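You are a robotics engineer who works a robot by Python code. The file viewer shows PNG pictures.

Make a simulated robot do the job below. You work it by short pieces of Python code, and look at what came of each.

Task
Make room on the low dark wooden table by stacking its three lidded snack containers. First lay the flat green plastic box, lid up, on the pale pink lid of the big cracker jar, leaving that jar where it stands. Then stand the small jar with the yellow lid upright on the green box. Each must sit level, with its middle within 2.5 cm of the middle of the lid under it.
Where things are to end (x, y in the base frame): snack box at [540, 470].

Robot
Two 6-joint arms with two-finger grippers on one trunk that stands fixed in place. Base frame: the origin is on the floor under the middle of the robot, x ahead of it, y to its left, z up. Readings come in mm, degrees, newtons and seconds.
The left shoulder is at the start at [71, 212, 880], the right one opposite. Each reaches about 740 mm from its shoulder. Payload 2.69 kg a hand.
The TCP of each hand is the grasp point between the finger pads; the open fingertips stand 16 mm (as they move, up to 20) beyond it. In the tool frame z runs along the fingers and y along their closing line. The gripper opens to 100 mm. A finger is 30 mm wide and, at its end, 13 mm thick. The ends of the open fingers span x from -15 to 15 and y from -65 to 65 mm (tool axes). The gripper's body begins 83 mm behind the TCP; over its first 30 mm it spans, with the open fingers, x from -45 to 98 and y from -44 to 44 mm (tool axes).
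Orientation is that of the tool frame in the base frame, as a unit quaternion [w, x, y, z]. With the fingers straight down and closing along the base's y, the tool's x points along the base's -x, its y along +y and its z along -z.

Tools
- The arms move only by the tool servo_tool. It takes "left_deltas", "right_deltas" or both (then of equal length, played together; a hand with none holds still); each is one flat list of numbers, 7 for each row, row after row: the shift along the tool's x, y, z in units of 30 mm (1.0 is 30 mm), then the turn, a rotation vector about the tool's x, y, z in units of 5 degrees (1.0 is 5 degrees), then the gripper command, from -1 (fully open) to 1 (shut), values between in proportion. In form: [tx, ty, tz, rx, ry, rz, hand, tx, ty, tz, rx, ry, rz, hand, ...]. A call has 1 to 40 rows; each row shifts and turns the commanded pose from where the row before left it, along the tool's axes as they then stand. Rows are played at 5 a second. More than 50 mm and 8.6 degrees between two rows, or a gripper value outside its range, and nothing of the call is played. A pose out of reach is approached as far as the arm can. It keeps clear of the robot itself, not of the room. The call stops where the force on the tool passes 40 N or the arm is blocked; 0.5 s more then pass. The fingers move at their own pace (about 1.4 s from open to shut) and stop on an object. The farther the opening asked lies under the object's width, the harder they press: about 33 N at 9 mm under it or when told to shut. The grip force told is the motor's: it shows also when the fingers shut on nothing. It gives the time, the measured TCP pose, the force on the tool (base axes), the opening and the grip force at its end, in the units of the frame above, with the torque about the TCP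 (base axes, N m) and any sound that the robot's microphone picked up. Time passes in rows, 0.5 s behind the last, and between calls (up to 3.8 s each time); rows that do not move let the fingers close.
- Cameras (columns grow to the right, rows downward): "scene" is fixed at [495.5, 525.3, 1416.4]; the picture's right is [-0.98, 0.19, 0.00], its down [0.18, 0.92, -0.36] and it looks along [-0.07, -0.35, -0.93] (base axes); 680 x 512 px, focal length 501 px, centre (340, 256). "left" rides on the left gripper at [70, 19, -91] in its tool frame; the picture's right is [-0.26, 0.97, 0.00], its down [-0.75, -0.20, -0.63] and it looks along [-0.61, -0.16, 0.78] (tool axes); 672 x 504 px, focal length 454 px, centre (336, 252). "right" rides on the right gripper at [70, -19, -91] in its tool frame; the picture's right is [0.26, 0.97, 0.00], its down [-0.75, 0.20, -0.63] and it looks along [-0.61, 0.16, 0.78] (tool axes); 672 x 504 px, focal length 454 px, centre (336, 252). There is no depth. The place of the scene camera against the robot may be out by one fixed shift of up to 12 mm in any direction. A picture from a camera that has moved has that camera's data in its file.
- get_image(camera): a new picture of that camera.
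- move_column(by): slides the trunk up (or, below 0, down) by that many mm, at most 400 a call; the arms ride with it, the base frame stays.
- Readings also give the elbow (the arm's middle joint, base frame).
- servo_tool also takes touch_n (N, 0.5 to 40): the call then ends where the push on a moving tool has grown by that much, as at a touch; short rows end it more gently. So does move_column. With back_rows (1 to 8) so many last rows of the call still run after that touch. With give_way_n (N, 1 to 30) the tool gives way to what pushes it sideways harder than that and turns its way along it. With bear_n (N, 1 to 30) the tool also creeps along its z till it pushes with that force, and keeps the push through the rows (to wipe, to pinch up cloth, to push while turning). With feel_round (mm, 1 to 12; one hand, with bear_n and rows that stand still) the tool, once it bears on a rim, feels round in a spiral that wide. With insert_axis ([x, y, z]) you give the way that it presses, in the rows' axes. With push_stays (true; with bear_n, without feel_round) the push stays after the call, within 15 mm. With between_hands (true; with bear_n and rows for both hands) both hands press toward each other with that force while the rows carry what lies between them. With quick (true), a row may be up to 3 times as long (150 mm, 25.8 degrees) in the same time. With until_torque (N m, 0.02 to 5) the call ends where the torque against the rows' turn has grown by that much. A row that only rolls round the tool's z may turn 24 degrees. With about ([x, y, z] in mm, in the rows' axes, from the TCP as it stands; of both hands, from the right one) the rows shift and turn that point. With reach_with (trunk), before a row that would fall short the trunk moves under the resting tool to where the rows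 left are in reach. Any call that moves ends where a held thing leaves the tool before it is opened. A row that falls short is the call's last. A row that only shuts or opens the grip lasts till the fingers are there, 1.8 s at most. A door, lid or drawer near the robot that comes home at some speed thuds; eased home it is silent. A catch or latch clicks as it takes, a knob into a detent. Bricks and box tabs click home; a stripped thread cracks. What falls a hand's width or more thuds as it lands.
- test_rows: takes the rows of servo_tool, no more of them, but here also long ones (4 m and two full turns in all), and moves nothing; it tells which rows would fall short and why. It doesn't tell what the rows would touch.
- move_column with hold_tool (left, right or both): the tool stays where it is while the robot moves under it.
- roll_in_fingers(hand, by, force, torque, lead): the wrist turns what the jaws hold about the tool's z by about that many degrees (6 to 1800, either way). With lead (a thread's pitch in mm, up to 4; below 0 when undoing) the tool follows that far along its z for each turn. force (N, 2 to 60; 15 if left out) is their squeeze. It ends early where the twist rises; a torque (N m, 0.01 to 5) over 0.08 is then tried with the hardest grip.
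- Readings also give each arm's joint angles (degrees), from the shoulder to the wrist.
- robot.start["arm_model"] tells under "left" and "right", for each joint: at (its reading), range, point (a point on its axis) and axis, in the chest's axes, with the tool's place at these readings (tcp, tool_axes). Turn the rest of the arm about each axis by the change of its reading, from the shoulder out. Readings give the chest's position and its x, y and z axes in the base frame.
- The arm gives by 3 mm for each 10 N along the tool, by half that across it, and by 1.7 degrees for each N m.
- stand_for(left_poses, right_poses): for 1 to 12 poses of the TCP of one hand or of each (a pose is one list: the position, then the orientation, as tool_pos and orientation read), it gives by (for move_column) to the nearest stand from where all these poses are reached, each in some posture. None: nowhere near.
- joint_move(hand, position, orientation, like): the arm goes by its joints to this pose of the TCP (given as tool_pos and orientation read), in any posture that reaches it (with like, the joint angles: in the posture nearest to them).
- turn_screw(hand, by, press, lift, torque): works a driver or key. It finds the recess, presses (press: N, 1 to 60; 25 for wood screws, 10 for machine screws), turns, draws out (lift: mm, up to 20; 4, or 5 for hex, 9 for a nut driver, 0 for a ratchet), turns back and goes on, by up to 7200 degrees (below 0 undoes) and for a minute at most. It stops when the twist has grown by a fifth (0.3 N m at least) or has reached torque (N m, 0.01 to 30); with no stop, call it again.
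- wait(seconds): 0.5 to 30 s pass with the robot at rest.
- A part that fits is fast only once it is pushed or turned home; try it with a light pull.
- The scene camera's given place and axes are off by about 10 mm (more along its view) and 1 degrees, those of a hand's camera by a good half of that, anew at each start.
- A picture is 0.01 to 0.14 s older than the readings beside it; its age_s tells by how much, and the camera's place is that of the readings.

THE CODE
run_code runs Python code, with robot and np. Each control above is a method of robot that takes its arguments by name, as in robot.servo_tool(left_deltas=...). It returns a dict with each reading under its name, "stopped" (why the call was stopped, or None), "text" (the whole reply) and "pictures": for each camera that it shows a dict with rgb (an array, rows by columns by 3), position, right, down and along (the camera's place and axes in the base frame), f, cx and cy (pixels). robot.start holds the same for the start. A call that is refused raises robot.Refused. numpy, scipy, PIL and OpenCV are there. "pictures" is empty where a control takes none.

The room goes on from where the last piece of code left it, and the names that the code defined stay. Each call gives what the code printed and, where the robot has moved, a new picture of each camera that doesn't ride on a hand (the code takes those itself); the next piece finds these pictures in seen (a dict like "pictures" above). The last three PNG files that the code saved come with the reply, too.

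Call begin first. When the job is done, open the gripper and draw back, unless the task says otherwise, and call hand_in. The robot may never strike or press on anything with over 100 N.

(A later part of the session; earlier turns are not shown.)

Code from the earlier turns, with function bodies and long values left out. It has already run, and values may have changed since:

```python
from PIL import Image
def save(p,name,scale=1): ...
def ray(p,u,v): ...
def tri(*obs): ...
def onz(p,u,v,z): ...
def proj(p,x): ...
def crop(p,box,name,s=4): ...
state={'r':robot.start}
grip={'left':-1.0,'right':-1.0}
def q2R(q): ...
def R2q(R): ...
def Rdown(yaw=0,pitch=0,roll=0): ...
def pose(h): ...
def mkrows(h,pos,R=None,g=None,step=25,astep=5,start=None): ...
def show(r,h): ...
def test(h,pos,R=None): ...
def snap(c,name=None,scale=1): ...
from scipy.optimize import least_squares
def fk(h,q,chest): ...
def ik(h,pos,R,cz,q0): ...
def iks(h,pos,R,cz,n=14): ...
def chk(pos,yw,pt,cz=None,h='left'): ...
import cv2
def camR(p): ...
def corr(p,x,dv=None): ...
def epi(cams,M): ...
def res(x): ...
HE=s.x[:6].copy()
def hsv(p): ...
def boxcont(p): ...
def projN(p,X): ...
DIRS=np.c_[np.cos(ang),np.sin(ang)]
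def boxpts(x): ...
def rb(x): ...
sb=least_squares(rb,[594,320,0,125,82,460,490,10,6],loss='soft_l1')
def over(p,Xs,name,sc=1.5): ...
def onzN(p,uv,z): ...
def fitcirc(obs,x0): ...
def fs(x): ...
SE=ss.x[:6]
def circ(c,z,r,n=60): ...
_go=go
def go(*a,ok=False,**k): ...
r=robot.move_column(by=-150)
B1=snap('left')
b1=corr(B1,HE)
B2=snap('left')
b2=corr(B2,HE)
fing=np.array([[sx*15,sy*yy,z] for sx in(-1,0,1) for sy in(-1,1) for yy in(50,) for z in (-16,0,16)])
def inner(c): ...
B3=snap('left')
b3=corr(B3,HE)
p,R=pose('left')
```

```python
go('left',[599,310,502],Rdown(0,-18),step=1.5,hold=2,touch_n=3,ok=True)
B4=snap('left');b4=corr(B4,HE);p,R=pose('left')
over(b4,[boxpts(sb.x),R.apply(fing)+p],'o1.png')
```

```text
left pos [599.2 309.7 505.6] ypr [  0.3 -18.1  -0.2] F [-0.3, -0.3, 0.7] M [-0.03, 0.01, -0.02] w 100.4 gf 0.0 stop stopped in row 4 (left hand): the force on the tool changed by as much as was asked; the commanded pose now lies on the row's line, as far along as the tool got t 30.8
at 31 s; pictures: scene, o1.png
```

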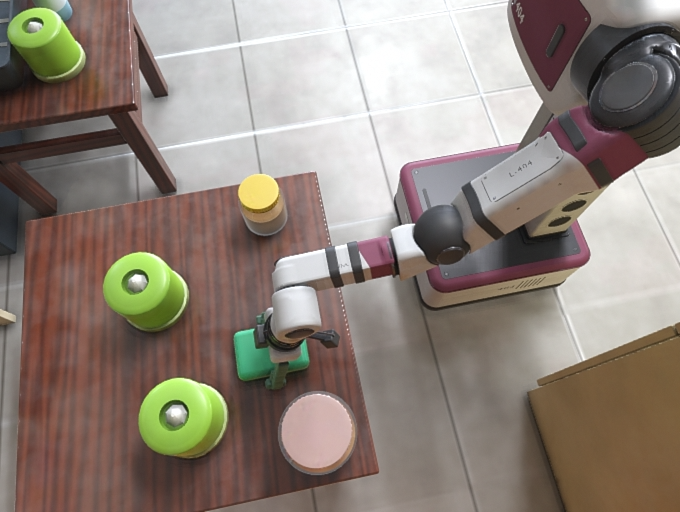

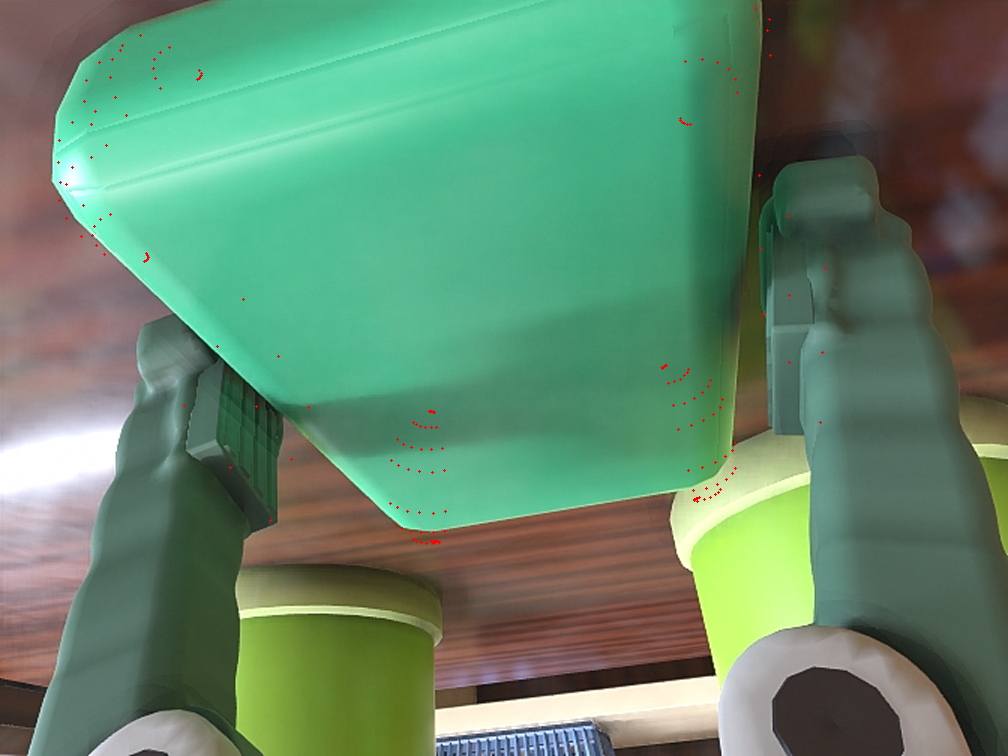

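```python
def rel(h,d,g=None,step=10,hold=2,ok=False,**kw):
    p,R=pose(h);return go(h,p+np.array(d,float),R,g=g,step=step,hold=hold,ok=ok,**kw)
def setgrip(h,w,n=4):
    g=float(np.clip(1-w/50,-1,1));grip[h]=g
    r=robot.servo_tool(**{h+'_deltas':[0,0,0,0,0,0,g]*n});state['r']=r;show(r,h);return r
rel('left',[0,0.5,2.5])
setgrip('left',88)
setgrip('left',78)
B5=snap('left','o1.png',1.5)
```

```text
left pos [599.8 311.3 508.3] ypr [  0.3 -18.2  -0.2] F [-0.2, 0.3, 0.1] M [0.0, 0.01, 0.0] w 100.1 gf 0.0 stop None t 31.4
left pos [599.9 311.3 508.1] ypr [  0.3 -18.1  -0.2] F [-0.5, 0.8, 0.2] M [-0.03, 0.01, -0.01] w 98.0 gf 27.6 stop None t 33.0
left pos [599.9 311.3 508.1] ypr [  0.3 -18.1  -0.2] F [0.1, 0.3, 0.1] M [-0.02, 0.01, 0.01] w 98.0 gf 27.6 stop None t 34.0
at 34 s; pictures: scene, o1.png
```

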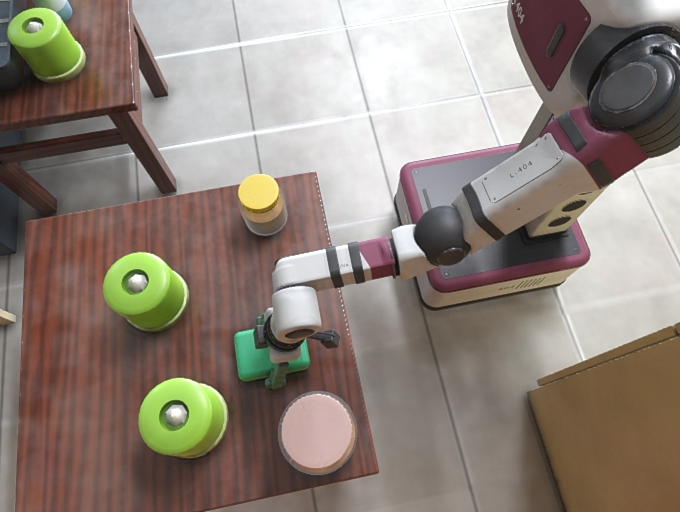

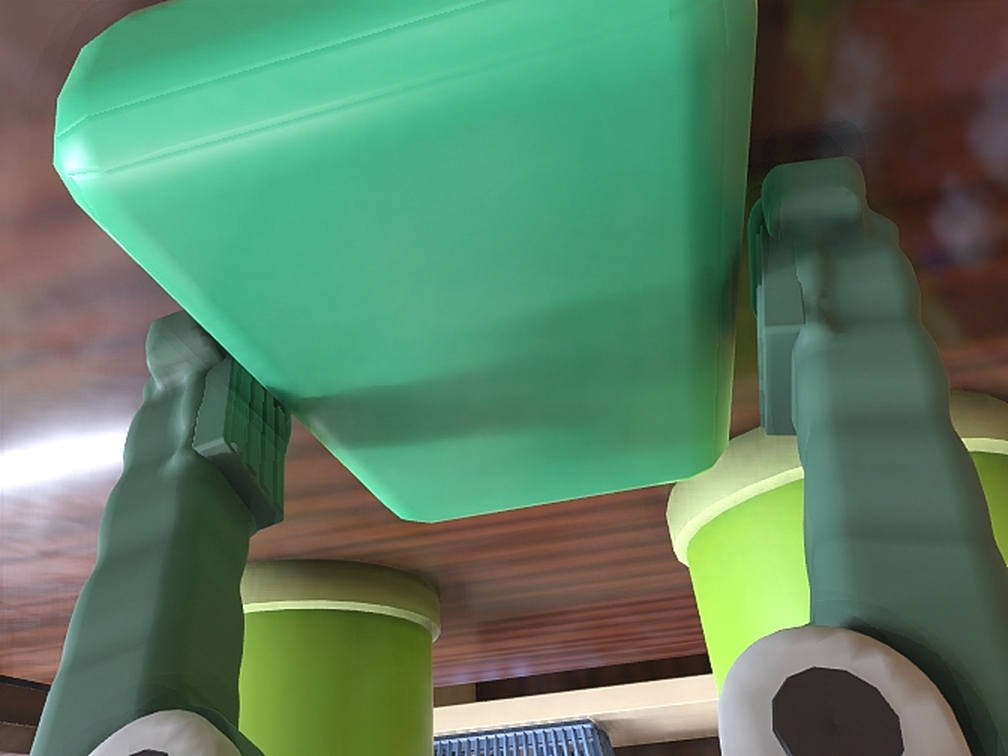

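```python
print(state['r']['text'])
b5=corr(B5,HE);p,R=pose('left')
def totool(b,tool):
    p,R=tool;q=dict(b);q['position']=R.inv().apply(b['position']-p)
    for k_ in('right','down','along'): q[k_]=R.inv().apply(b[k_])
    return q
t4=totool(b4,B4['tool']);t5=totool(b5,B5['tool']);print(t4['position'],t5['position'])
def ony(p,u,v,y):
    o,d=ray(p,u/1.5,v/1.5);return (o+d*(y-o[1])/d[1]).round(1)
print('open near-top',ony(t4,218,455,-50),ony(t4,773,326,50))
print('open far-top',ony(t4,276,523,-50),ony(t4,776,433,50))
crop(B5,(440,80,640,320),'o1.png',4);crop(B5,(70,170,270,380),'o2.png',4)
crop(snap('scene'),(220,290,350,410),'o3.png',8)
```

```text
time_s: 34.0
left_tool_pos: [599.9, 311.3, 508.1]
left_orientation: [0.157, -0.002, 0.988, -0.001]
left_ft_force: [0.1, 0.3, 0.1]
left_mean force: [-0.02, 0.02, -0.22]
left_moment: [-0.02, 0.01, 0.01]
left_width: 98.0
left_finger_force: 27.6
left_joint angles: [44.1, 14.0, 0.0, 40.8, 14.7, -66.4, 1.1]
left_elbow: [302.4, 252.2, 753.5]
right_tool_pos: [500.8, -320.9, 800.2]
right_orientation: [0.299, 0.124, 0.945, -0.04]
right_ft_force: [0.1, -0.6, 0.3]
right_mean force: [0.17, 0.24, 0.01]
right_moment: [0.02, 0.0, -0.01]
right_width: 100.0
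right_finger_force: 0.1
right_joint angles: [38.2, 53.7, 0.0, 109.8, -135.0, 108.6, -143.8]
right_elbow: [248.3, -423.6, 828.1]
left joints allow a turn about the tool's z of: [170.0, -170.0]
trunk travel left (down, up): [-489.0, 451.0]
chest position: [-0.1, -0.1, 930.9]
chest axes: [[1.0, 0.0, -0.0002], [0.0, 1.0, 0.0], [0.0002, 0.0, 1.0]]
[ 72.47580712  19.50616047 -99.02572308] [ 74.0954654   18.90794741 -99.235366  ]
open near-top [  3.9 -50.  -16.7] [-13.6  50.    9.9]
open far-top [-16.9 -50.  -15.2] [-42.5  50.    9.3]
at 34 s; pictures: o1.png, o2.png, o3.png
```

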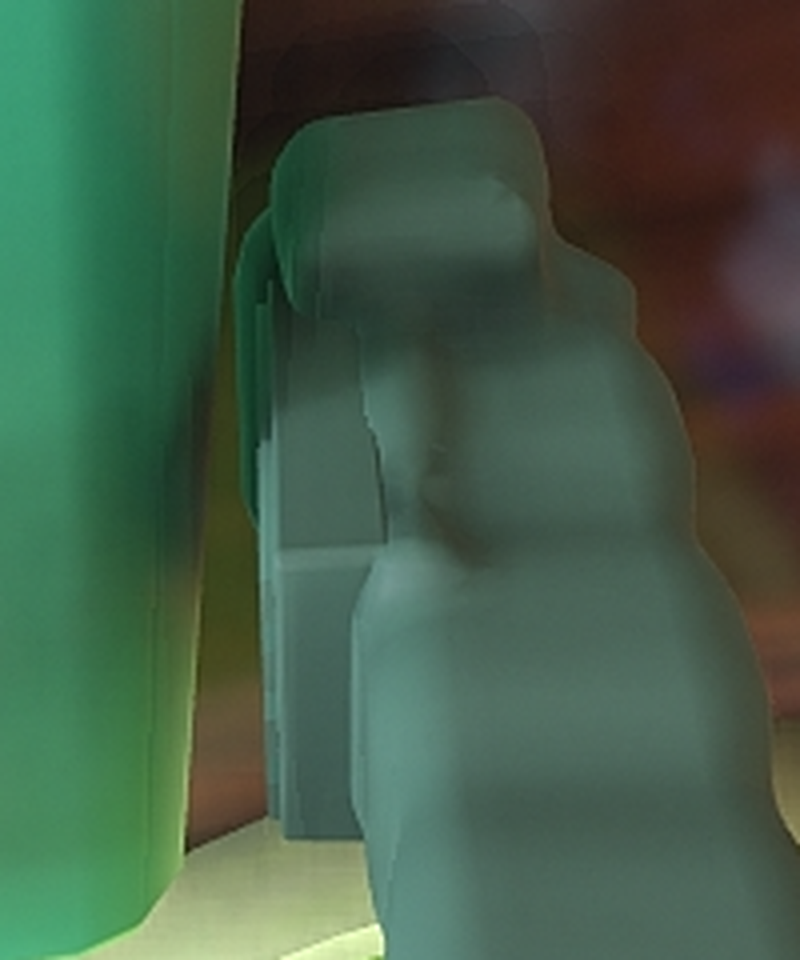

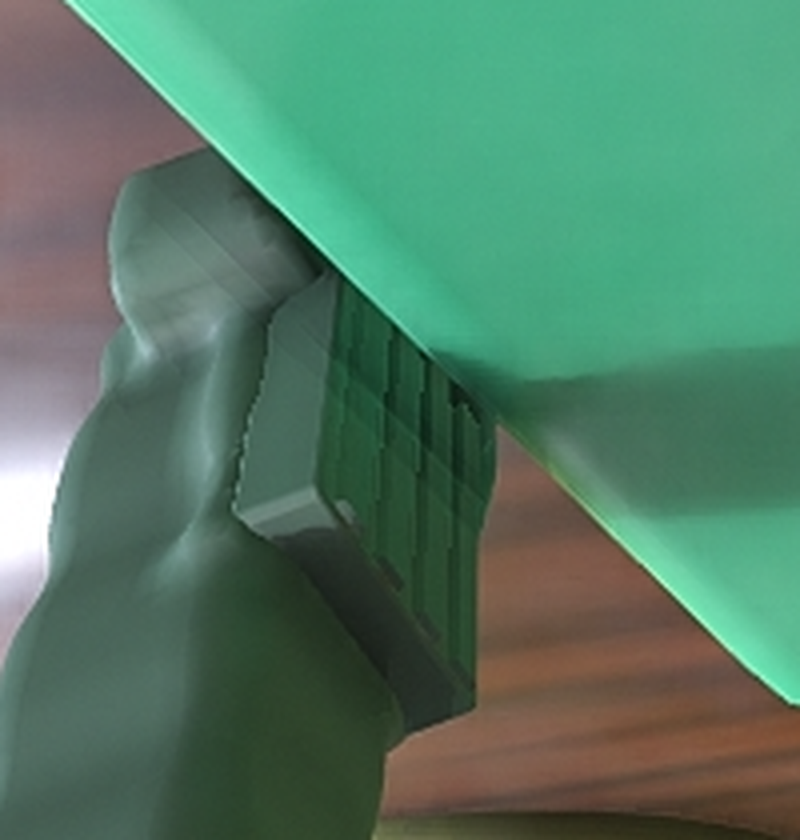

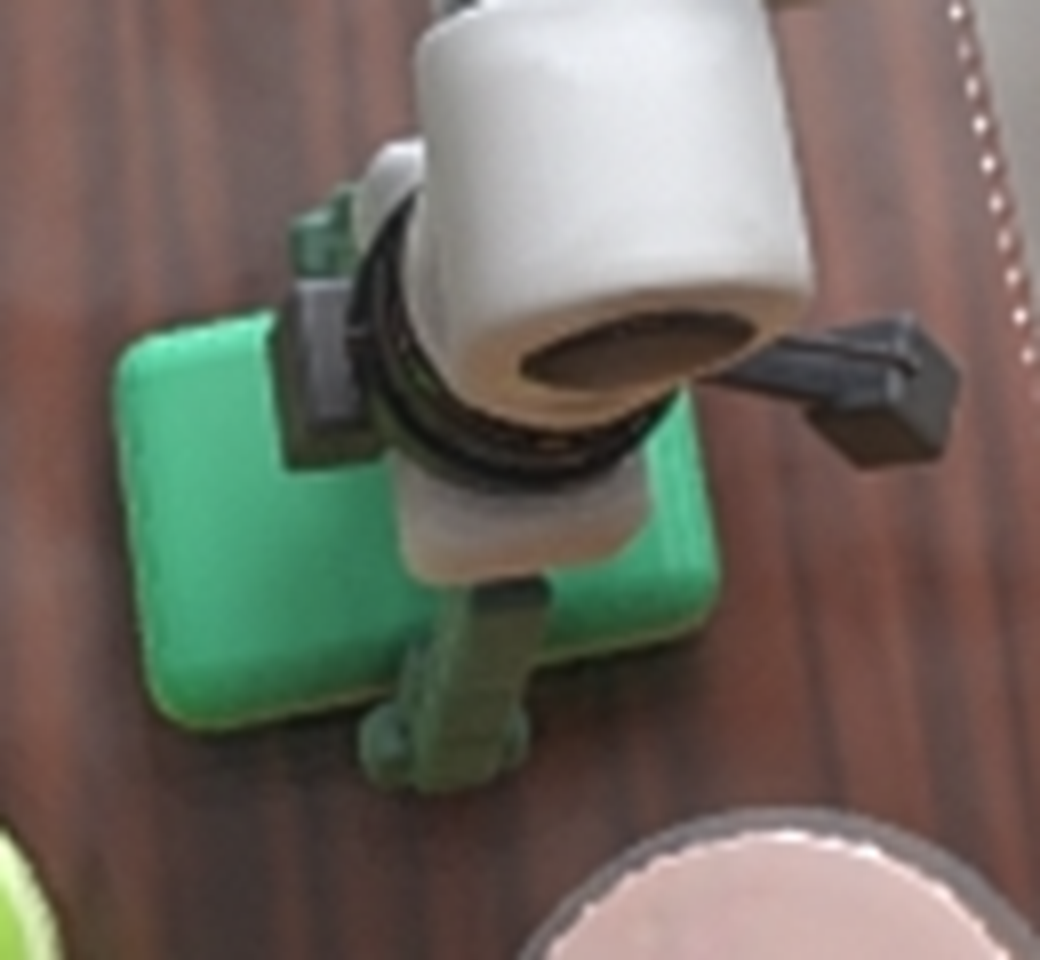

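```python
rel('left',[0,0,5],step=1.5,hold=4)
print(state['r']['left_mean force'])
B6=snap('left','o1.png',1.5)
```

```text
left pos [599.2 311.6 513. ] ypr [  0.3 -18.1  -0.2] F [0.1, -0.7, -0.6] M [0.01, 0.07, -0.01] w 98.0 gf 27.5 stop None t 35.7
[0.16, 0.3, -0.1]
at 36 s; pictures: scene, o1.png
```

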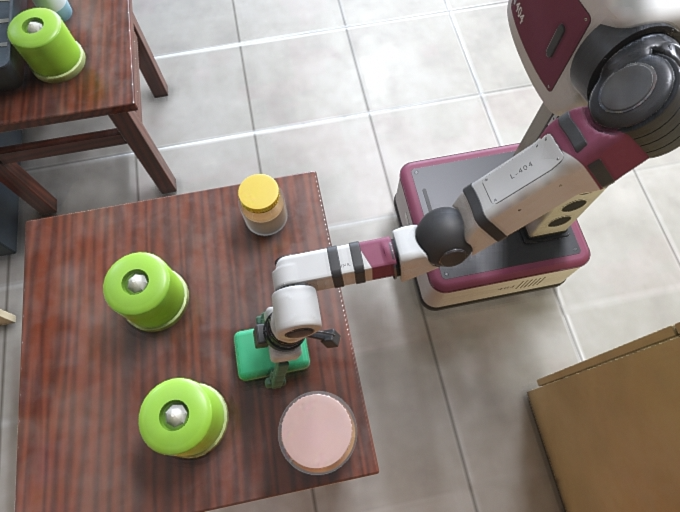

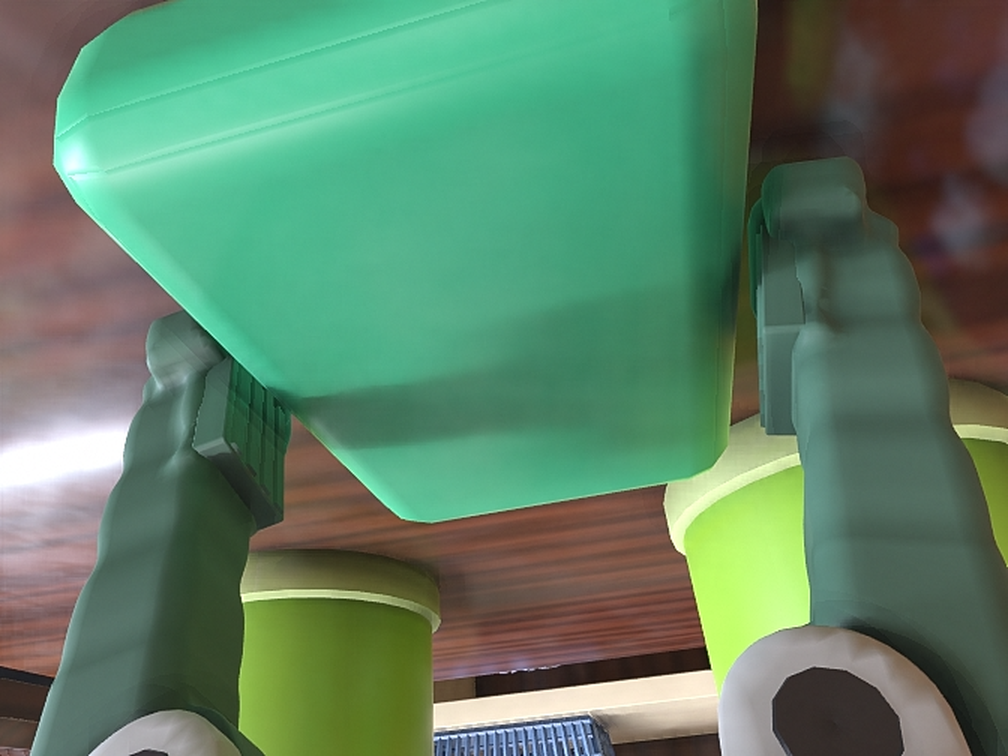

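```python
RG=B5['tool'][1]
go('left',[599,312,560],RG,step=8)
go('left',[590,320,695],RG,step=15,hold=4);print(state['r']['left_mean force'])
B7=snap('left','o1.png',1.5)
print(np.abs((boxcont(B7)@DIRS.T).max(0)-(boxcont(B5)@DIRS.T).max(0)).max())
```

```text
left pos [597.8 309.9 561.7] ypr [  0.3 -18.1  -0.2] F [0.7, 0.1, -0.3] M [0.02, -0.01, -0.02] w 98.0 gf 27.8 stop None t 37.5
left pos [597.8 312.6 593.3] ypr [  0.3 -18.2  -0.2] F [0.6, 0.8, 0.2] M [0.01, 0.0, 0.06] w 78.5 gf 0.0 stop stopped in row 4 (left hand): the held thing left the tool; the commanded pose is now the measured one t 38.5
Traceback (most recent call last):
  File "code24", line 4, in <module>
    go('left',[590,320,695],RG,step=15,hold=4);print(state['r']['left_mean force'])
    ~~^^^^^^^^^^^^^^^^^^^^^^^^^^^^^^^^^^^^^^^^
  File "code17", line 7, in go
    if not ok and (r['stopped'] or 'out of reach' in r['text']): raise RuntimeError(r['text'])
                                                                 ^^^^^^^^^^^^^^^^^^^^^^^^^^^^^
RuntimeError: time_s: 38.5
left_tool_pos: [597.8, 312.6, 593.3]
left_orientation: [0.158, -0.002, 0.987, -0.001]
left_ft_force: [0.6, 0.8, 0.2]
left_moment: [0.01, 0.0, 0.06]
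left_width: 78.5
left_finger_force: 0.0
left_joint angles: [41.8, 17.1, 0.0, 64.8, 16.2, -87.7, 5.1]
left_elbow: [296.2, 268.0, 743.7]
right_tool_pos: [501.0, -320.9, 800.1]
right_orientation: [0.299, 0.124, 0.945, -0.04]
right_ft_force: [0.2, -0.7, -0.2]
right_moment: [0.0, -0.01, -0.01]
right_width: 100.0
right_finger_force: 0.1
right_joint angles: [38.2, 53.7, 0.0, 109.8, -135.0, 108.6, -143.8]
right_elbow: [248.3, -423.6, 828.1]
left joints allow a turn about the tool's z of: [170.0, -160.0]
trunk travel left (down, up): [-489.0, 451.0]
chest position: [1.1, -0.7, 931.5]
chest axes: [[1.0, 0.0, -0.0006], [0.0, 1.0, -0.0001], [0.0006, 0.0001, 1.0]]
stopped in row 4 (left hand): the held thing left the tool; the commanded pose is now the measured one
at 39 s; pictures: scene
```

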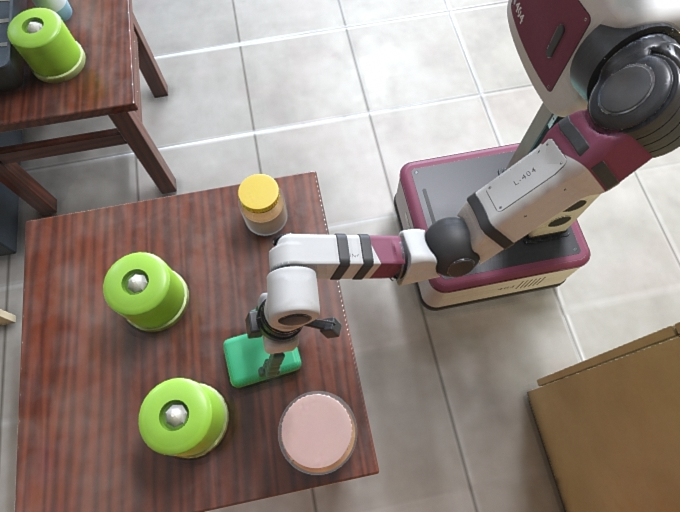

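```python
D0=snap('left','o1.png',1.5)
setgrip('left',100)
go('left',[520,320,620],Rdown(5,-15),step=15,hold=2)
D1=snap('left','o2.png',1.5)
SD=snap('scene');crop(SD,(190,290,370,480),'o3.png',5)
```

```text
left pos [597.8 312.6 593.1] ypr [  0.2 -18.2   0.1] F [-0.3, -0.1, 0.7] M [-0.03, 0.0, 0.03] w 99.8 gf 0.0 stop None t 40.1
left pos [520.5 320.4 620.3] ypr [  4.6 -15.2  -0. ] F [0.3, -0.6, 0.0] M [0.04, 0.02, 0.05] w 99.8 gf 0.0 stop None t 41.9
at 42 s; pictures: scene, o1.png, o2.png, o3.png
```

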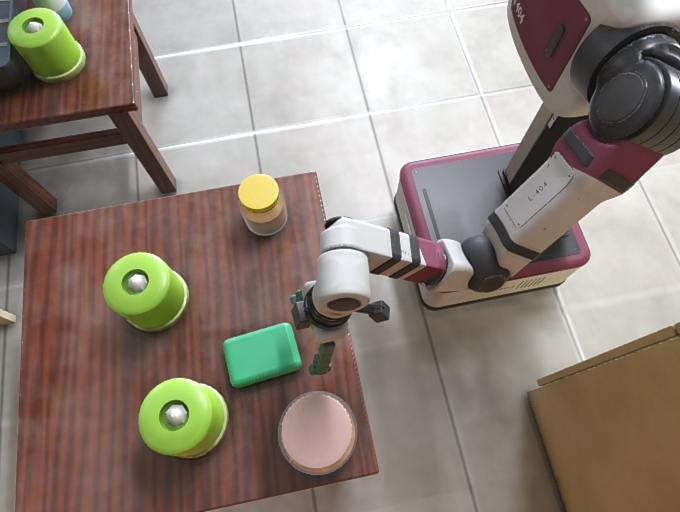

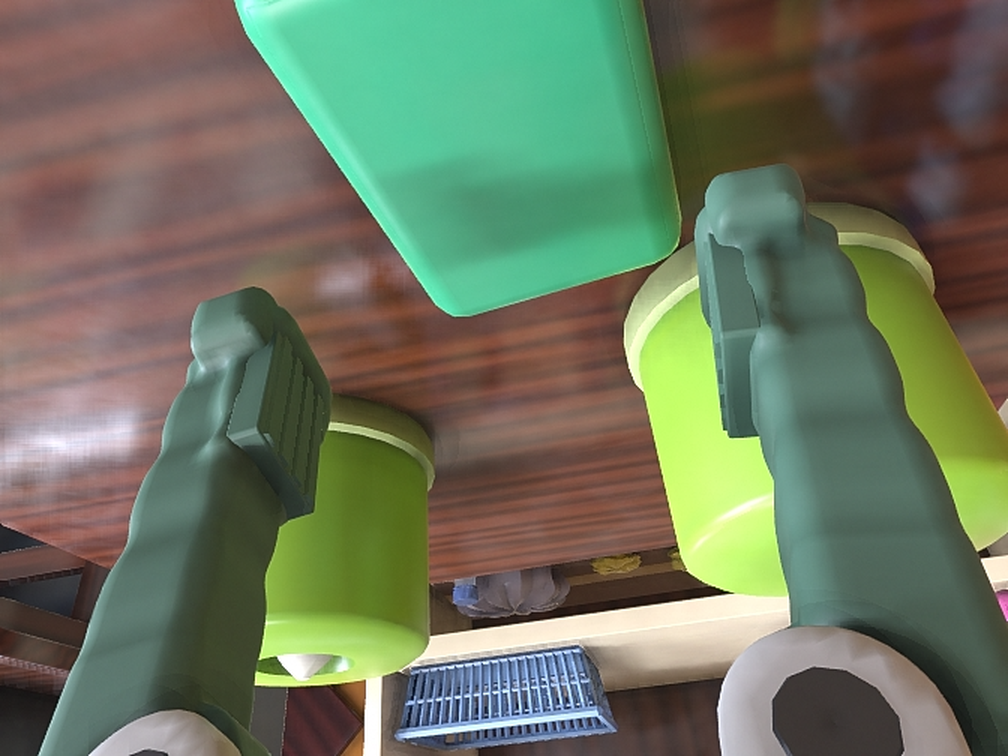

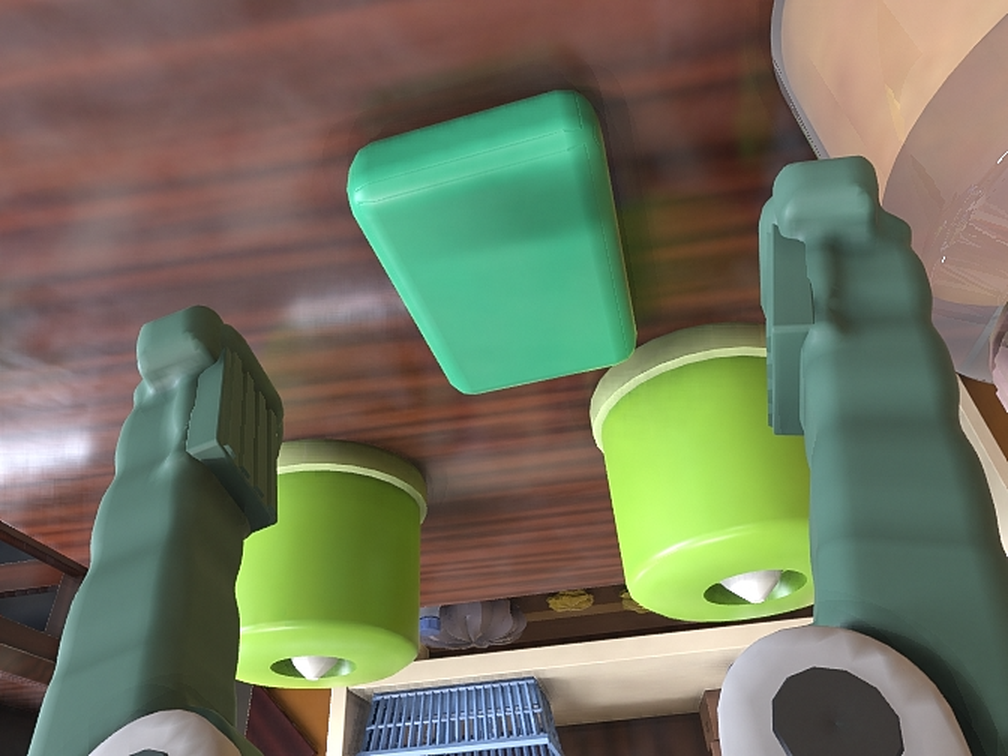

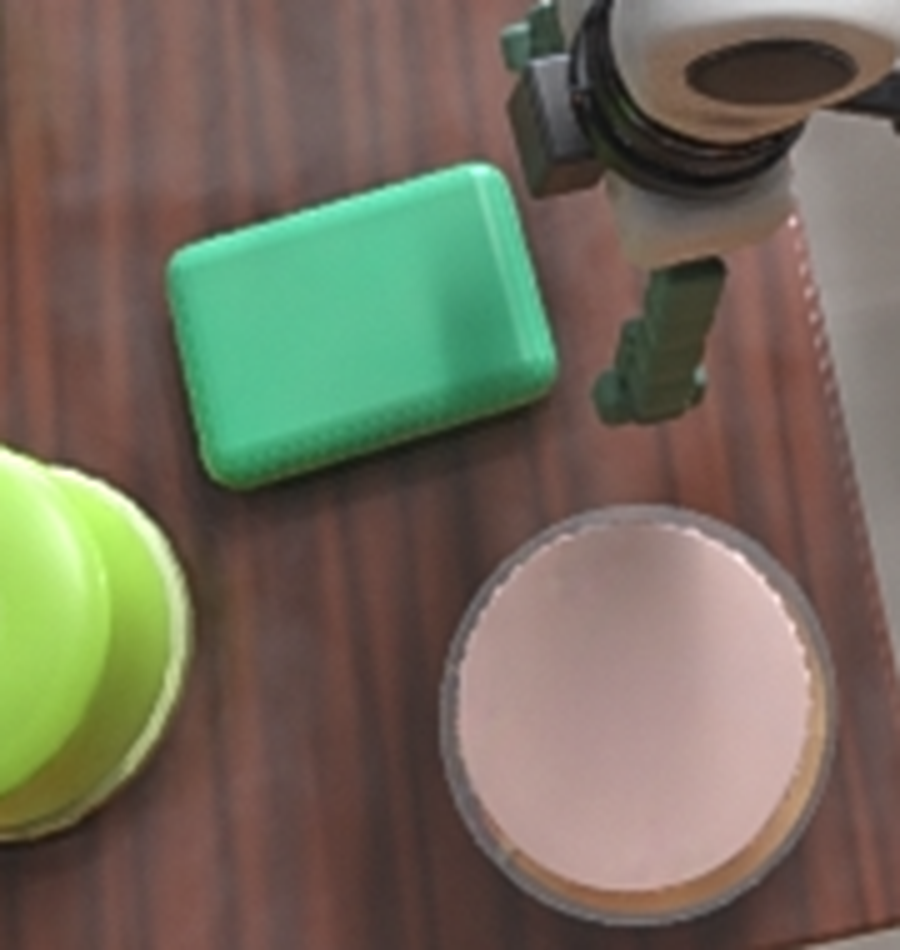

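```python
d1=corr(D1,HE);d0=corr(D0,HE);sd=corr(SD,SE)
def fitbox(vs,x0,free=(0,1,2)):
    cs=[boxcont(v)+.5 for v in vs]
    def f(y):
        x=np.array(x0,float);x[list(free)]=y;X=boxpts(x)
        return np.concatenate([(projN(v,X)@DIRS.T).max(0)-((c@DIRS.T).max(0)+.4) for v,c in zip(vs,cs)])
    s=least_squares(f,np.array(x0,float)[list(free)],loss='soft_l1');x=np.array(x0,float);x[list(free)]=s.x
    print(x.round(1),np.abs(s.fun).reshape(len(vs),-1).mean(1).round(2));return x
BX=fitbox([d1],sb.x);fitbox([sd],sb.x);fitbox([d1,sd],sb.x,range(9))
for a in [((560,330,760),0,-30),((620,360,880),5,-55),((650,400,1000),10,-80),((650,420,1050),10,-90),((620,420,1080),10,-90)]: chk(*a)
```

```text
[616.6 311.9   5.4 126.7  85.9 482.3 518.6  11.1  12.2] [1.03]
[617.1 310.4   4.4 126.7  85.9 482.3 518.6  11.1  12.2] [0.69]
[616.7 311.8   5.6 125.4  83.3 485.5 514.6  10.5   5.8] [0.41 0.61]
(560, 330, 760) 0 -30 931.5 [  39.   31.    0.  104.   30. -110.   18.] 0.0 5
(620, 360, 880) 5 -55 931.5 [ 46.  37.   0. 102.  25. -92.  21.] 0.0 23
(650, 400, 1000) 10 -80 931.5 [ 51.  41.   0.  96.  16. -70.  24.] 0.0 45
(650, 420, 1050) 10 -90 931.5 [ 53.  45.   0.  93.  16. -59.  25.] 0.0 51
(620, 420, 1080) 10 -90 931.5 [ 53.  51.   0.  99.  20. -65.  28.] 0.0 45
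at 42 s; pictures: none, as the robot has not moved
```

```python
go('left',[540,315,690],Rdown(3,-22))
go('left',[570,330,760],Rdown(0,-35))
go('left',[620,360,880],Rdown(5,-55))
go('left',[620,420,1080],Rdown(10,-90),hold=2)
G={}
p,R=pose('left')
for w in [100,85,72,35]:
    setgrip('left',w); G[w]=corr(snap('scene'),SE)
u=projN(G[100],[p])[0];print(u)
bx=(int(u[0])-50,int(u[1])-125,int(u[0])+200,int(u[1])+125)
ims=[Image.fromarray(G[w]['rgb']).crop(bx).resize((750,750),Image.LANCZOS) for w in G]
im=Image.new('RGB',(1500,1500))
for i,a in enumerate(ims): im.paste(a,(750*(i%2),750*(i//2)))
im.save('o1.png')
```

```text
left pos [540.6 314.2 689.7] ypr [  3.2 -21.7  -0. ] F [0.3, -0.1, -0.3] M [-0.03, 0.0, -0.03] w 99.8 gf 0.1 stop None t 42.8
left pos [568.  330.9 762. ] ypr [  0.  -35.3   0. ] F [0.7, 0.1, -0.3] M [0.01, 0.02, 0.04] w 99.8 gf 0.0 stop None t 44.0
left pos [619.5 360.1 877.6] ypr [  4.8 -54.8  -0. ] F [-0.1, 0.1, -0.2] M [0.02, 0.01, 0.03] w 99.8 gf 0.1 stop None t 45.6
left pos [ 616.8  420.1 1080.5] ypr [-163.6  -89.6  173.8] F [0.6, 0.9, -0.6] M [0.01, -0.04, 0.01] w 99.8 gf 0.0 stop None t 47.9
left pos [ 618.6  418.9 1081.2] ypr [-175.   -89.6 -175. ] F [-0.3, -0.4, 0.2] M [-0.04, 0.0, 0.04] w 99.8 gf 0.0 stop None t 48.8
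left pos [ 618.8  419.  1081. ] ypr [-175.   -89.7 -175. ] F [-0.1, -0.3, 0.6] M [0.02, 0.01, -0.01] w 85.1 gf 0.1 stop None t 50.2
left pos [ 619.   419.  1080.8] ypr [-174.9  -89.6 -174.9] F [-0.1, 0.1, -0.3] M [-0.01, 0.02, 0.02] w 72.0 gf 0.0 stop None t 51.8
left pos [ 618.3  419.6 1081.6] ypr [-175.   -89.8 -175. ] F [-0.2, 0.0, 0.4] M [0.0, 0.05, -0.02] w 34.7 gf 0.0 stop None t 53.8
[154.846397   342.23707669]
at 54 s; pictures: scene, o1.png
```

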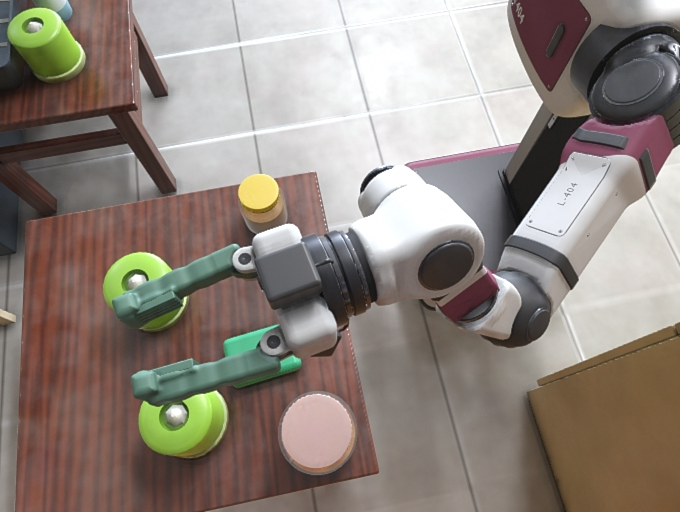

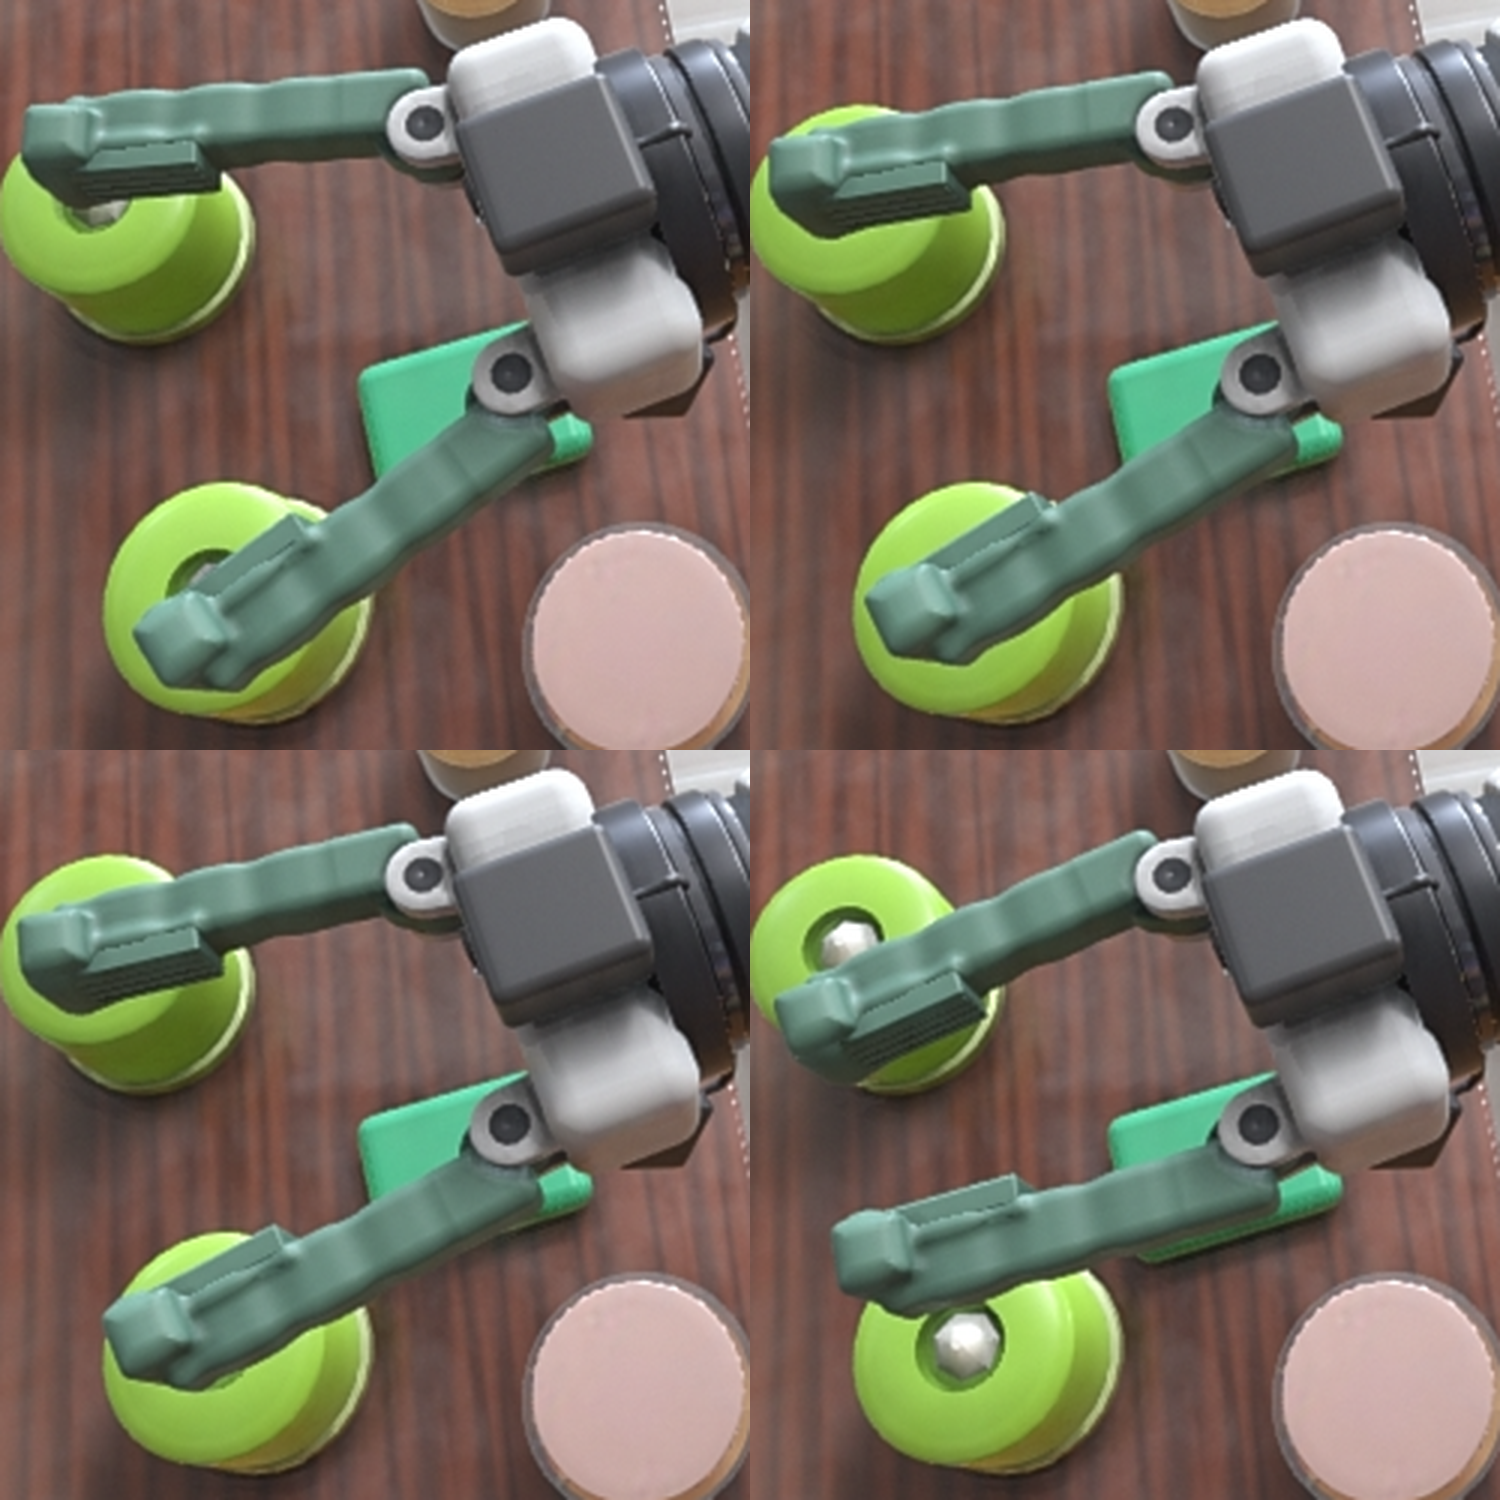

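```python
p,R=pose('left')
def rect(cam,xp,name=None,s=6):
    ys=np.arange(-80,80,1/s);zs=np.arange(-100,40,1/s)
    Y,Z=np.meshgrid(ys,zs);X=R.apply(np.c_[np.full(Y.size,xp),Y.ravel(),Z.ravel()])+p
    u=projN(cam,X)-.5
    im=cv2.remap(cam['rgb'],u[:,0].reshape(Y.shape).astype(np.float32),u[:,1].reshape(Y.shape).astype(np.float32),cv2.INTER_CUBIC)
    for y in range(-70,80,10):
        cv2.line(im,(int((y+80)*s),0),(int((y+80)*s),im.shape[0]),(255,255,0) if y%50==0 else (200,200,200),1);cv2.putText(im,str(y),(int((y+80)*s)+2,12),0,.45,(255,255,255))
    for z in range(-90,40,10):
        cv2.line(im,(0,int((z+100)*s)),(im.shape[1],int((z+100)*s)),(255,255,0) if z==0 else (200,200,200),1);cv2.putText(im,str(z),(2,int((z+100)*s)-2),0,.45,(255,255,255))
    Image.fromarray(im).save(name)
rect(G[100],-10,'o1.png');rect(G[85],-10,'o2.png');rect(G[35],-10,'o3.png')
```

```text
at 54 s; pictures: o1.png, o2.png, o3.png
```

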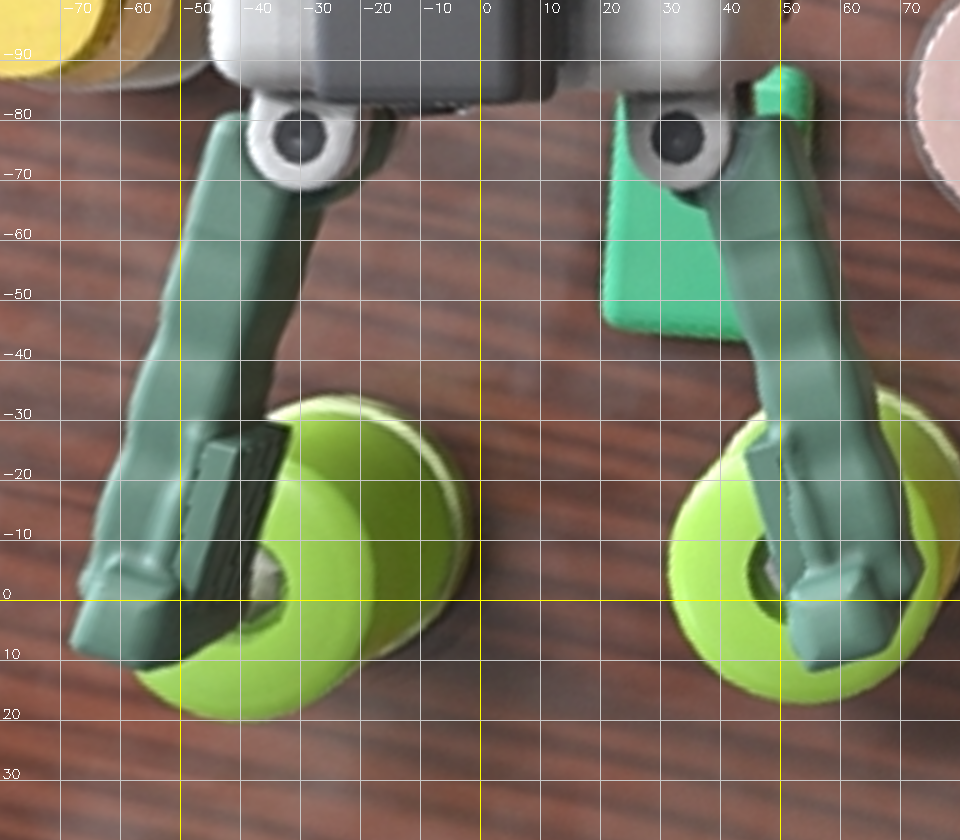

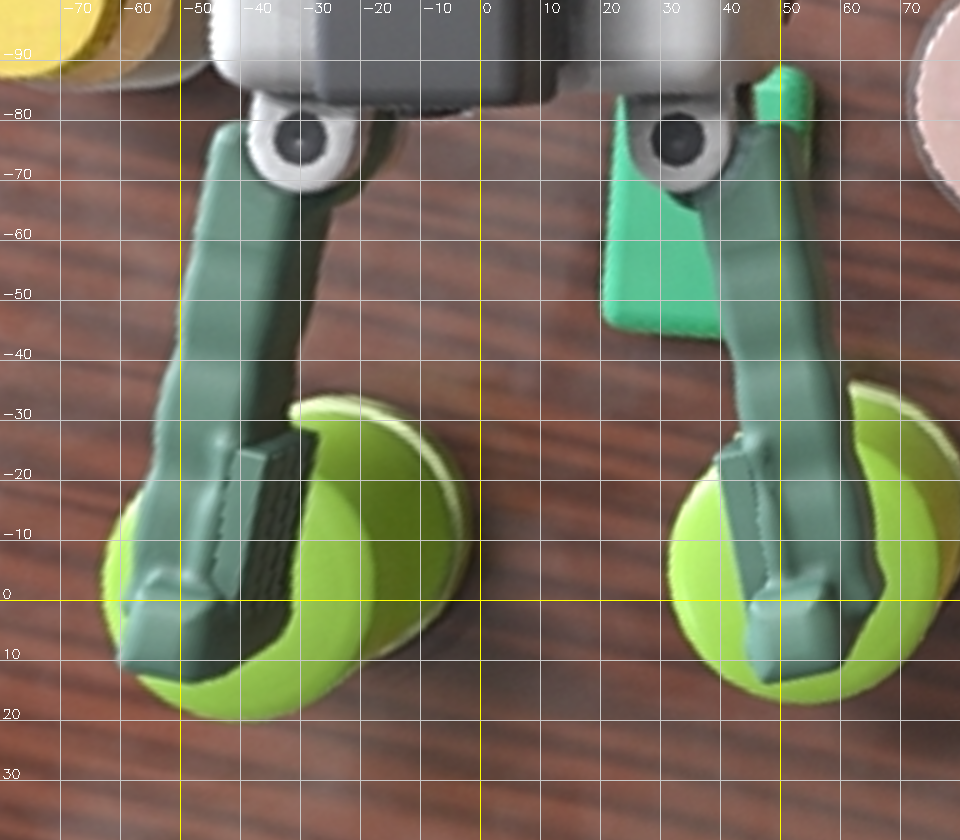

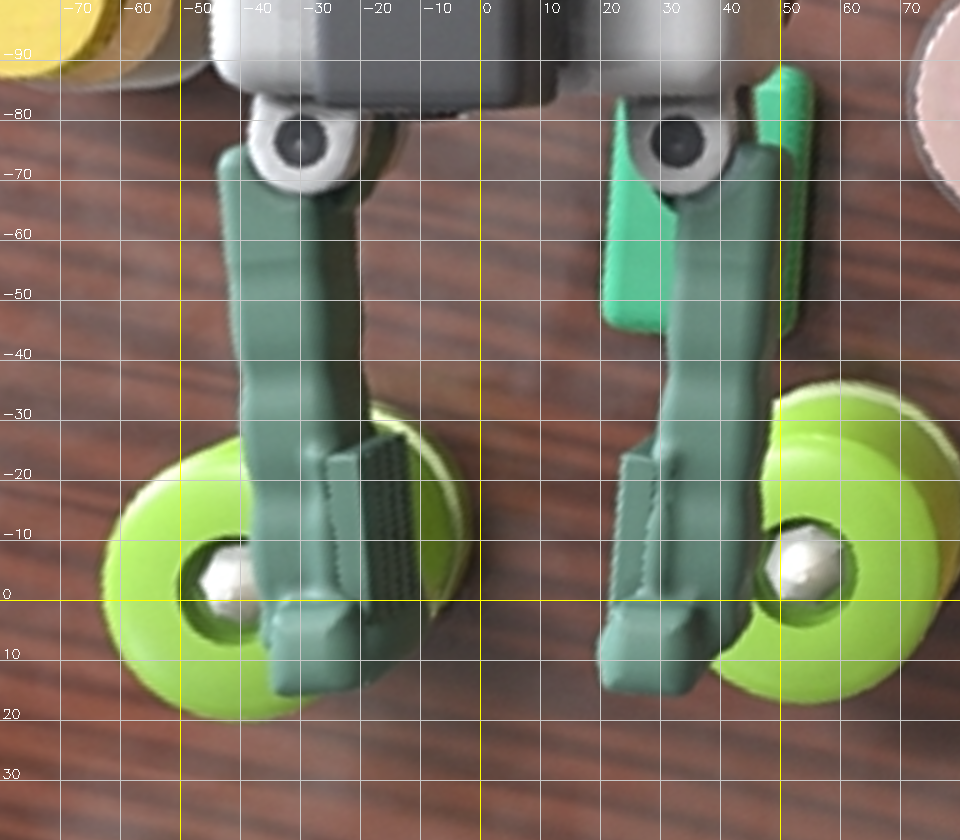

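```python
setgrip('left',100)
go('left',[620,360,880],Rdown(5,-55))
go('left',[570,330,760],Rdown(0,-35))
go('left',[560,315,670],Rdown(5,-15))
for pt in [-4,-8]:
  for cz in [800,840,880]:
    for a,dz in [(((617,311,516),5,pt),0),(((610,311,570),5,pt),0),(((560,311,525),5,pt),0),(((560,311,690),5,pt),165),(((555,390,690),5,pt),165),(((539,469,690),5,pt),165),(((539,469,662),5,pt),165)]: chk(*a,cz=cz+dz)
    print()
```

```text
left pos [ 618.1  419.7 1081.9] ypr [-175.   -89.6 -175. ] F [0.1, 0.3, 0.0] M [-0.01, -0.02, 0.04] w 99.6 gf 0.0 stop None t 55.8
left pos [619.4 359.4 879.3] ypr [  5.1 -54.8   0. ] F [-0.4, -0.2, 0.3] M [0.0, 0.03, 0.03] w 99.6 gf 0.0 stop None t 58.1
left pos [571.4 330.7 759.4] ypr [  0.1 -35.4  -0. ] F [0.2, 0.0, 0.2] M [0.03, 0.02, -0.02] w 99.6 gf 0.2 stop None t 59.8
left pos [559.9 315.1 669.2] ypr [  5.1 -14.6  -0.1] F [-0.3, 0.5, -0.2] M [0.02, -0.02, 0.02] w 99.6 gf 0.0 stop None t 61.3
(617, 311, 516) 5 -4 800 [ 72.  19.   0.  16.  17. -84.   3.] 1.6 14
(610, 311, 570) 5 -4 800 [  66.   21.    0.   40.   19. -103.    7.] 0.0 12
(560, 311, 525) 5 -4 800 [  49.   20.    0.   69.   20. -112.   12.] 0.0 3
(560, 311, 690) 5 -4 965 [  49.   20.    0.   69.   20. -112.   12.] 0.0 3
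(555, 390, 690) 5 -4 965 [  49.   30.    0.   61.   27. -107.    5.] 0.0 8
(539, 469, 690) 5 -4 965 [  50.   39.    0.   48.   31. -100.   -5.] 0.0 15
(539, 469, 662) 5 -4 965 [ 50.  37.   0.  43.  30. -95.  -7.] 0.0 20

(617, 311, 516) 5 -4 840 [ 68.  17.   0.  16.  17. -78.   3.] 7.7 14
(610, 311, 570) 5 -4 840 [ 65.  19.   0.  34.  18. -95.   6.] 0.0 20
(560, 311, 525) 5 -4 840 [  46.   18.    0.   64.   18. -105.   11.] 0.0 10
(560, 311, 690) 5 -4 1005 [  46.   18.    0.   64.   18. -105.   11.] 0.0 10
(555, 390, 690) 5 -4 1005 [  47.   28.    0.   55.   25. -100.    3.] 0.0 15
(539, 469, 690) 5 -4 1005 [ 50.  36.   0.  40.  29. -92.  -8.] 0.0 23
(539, 469, 662) 5 -4 1005 [ 53.  34.   0.  29.  28. -84. -12.] 0.0 27

(617, 311, 516) 5 -4 880 [ 64.  16.   0.  15.  16. -72.   3.] 16.0 13
(610, 311, 570) 5 -4 880 [ 69.  18.   0.  16.  17. -81.   3.] 0.5 14
(560, 311, 525) 5 -4 880 [ 45.  16.   0.  57.  16. -97.   9.] 0.0 18
(560, 311, 690) 5 -4 1045 [ 45.  16.   0.  57.  16. -97.   9.] 0.0 18
(555, 390, 690) 5 -4 1045 [ 47.  26.   0.  46.  23. -91.   1.] 0.0 24
(539, 469, 690) 5 -4 1045 [ 57.  34.   0.  18.  27. -77. -15.] 0.9 16
(539, 469, 662) 5 -4 1045 [ 54.  32.   0.  18.  27. -73. -14.] 7.5 16

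(617, 311, 516) 5 -8 800 [ 61.  19.   0.  39.  17. -92.   7.] 0.0 23
(610, 311, 570) 5 -8 800 [  61.   21.    0.   52.   19. -105.    9.] 0.0 10
(560, 311, 525) 5 -8 800 [  45.   20.    0.   75.   20. -111.   13.] 0.0 4
(560, 311, 690) 5 -8 965 [  45.   20.    0.   75.   20. -111.   13.] 0.0 4
(555, 390, 690) 5 -8 965 [  45.   30.    0.   68.   28. -106.    7.] 0.0 9
(539, 469, 690) 5 -8 965 [  45.   40.    0.   58.   34. -100.   -2.] 0.0 15
(539, 469, 662) 5 -8 965 [ 44.  38.   0.  54.  33. -95.  -4.] 0.0 20

(617, 311, 516) 5 -8 840 [ 63.  17.   0.  27.  17. -81.   5.] 0.0 25
(610, 311, 570) 5 -8 840 [ 59.  19.   0.  48.  18. -98.   8.] 0.0 17
(560, 311, 525) 5 -8 840 [  43.   18.    0.   70.   17. -104.   11.] 0.0 11
(560, 311, 690) 5 -8 1005 [  43.   18.    0.   70.   17. -104.   11.] 0.0 11
(555, 390, 690) 5 -8 1005 [ 43.  28.   0.  63.  26. -99.   5.] 0.0 16
(539, 469, 690) 5 -8 1005 [ 44.  37.   0.  52.  32. -93.  -4.] 0.0 22
(539, 469, 662) 5 -8 1005 [ 45.  35.   0.  45.  31. -87.  -7.] 0.0 28

(617, 311, 516) 5 -8 880 [ 64.  16.   0.  15.  16. -70.   3.] 6.6 13
(610, 311, 570) 5 -8 880 [ 58.  18.   0.  41.  17. -90.   7.] 0.0 25
(560, 311, 525) 5 -8 880 [ 41.  16.   0.  64.  16. -96.  10.] 0.0 19
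(560, 311, 690) 5 -8 1045 [ 41.  16.   0.  64.  16. -96.  10.] 0.0 19
(555, 390, 690) 5 -8 1045 [ 42.  26.   0.  56.  24. -91.   3.] 0.0 24
(539, 469, 690) 5 -8 1045 [ 45.  35.   0.  42.  30. -84.  -8.] 0.0 31
(539, 469, 662) 5 -8 1045 [ 49.  33.   0.  27.  29. -74. -13.] 0.0 25
at 61 s; pictures: scene
```

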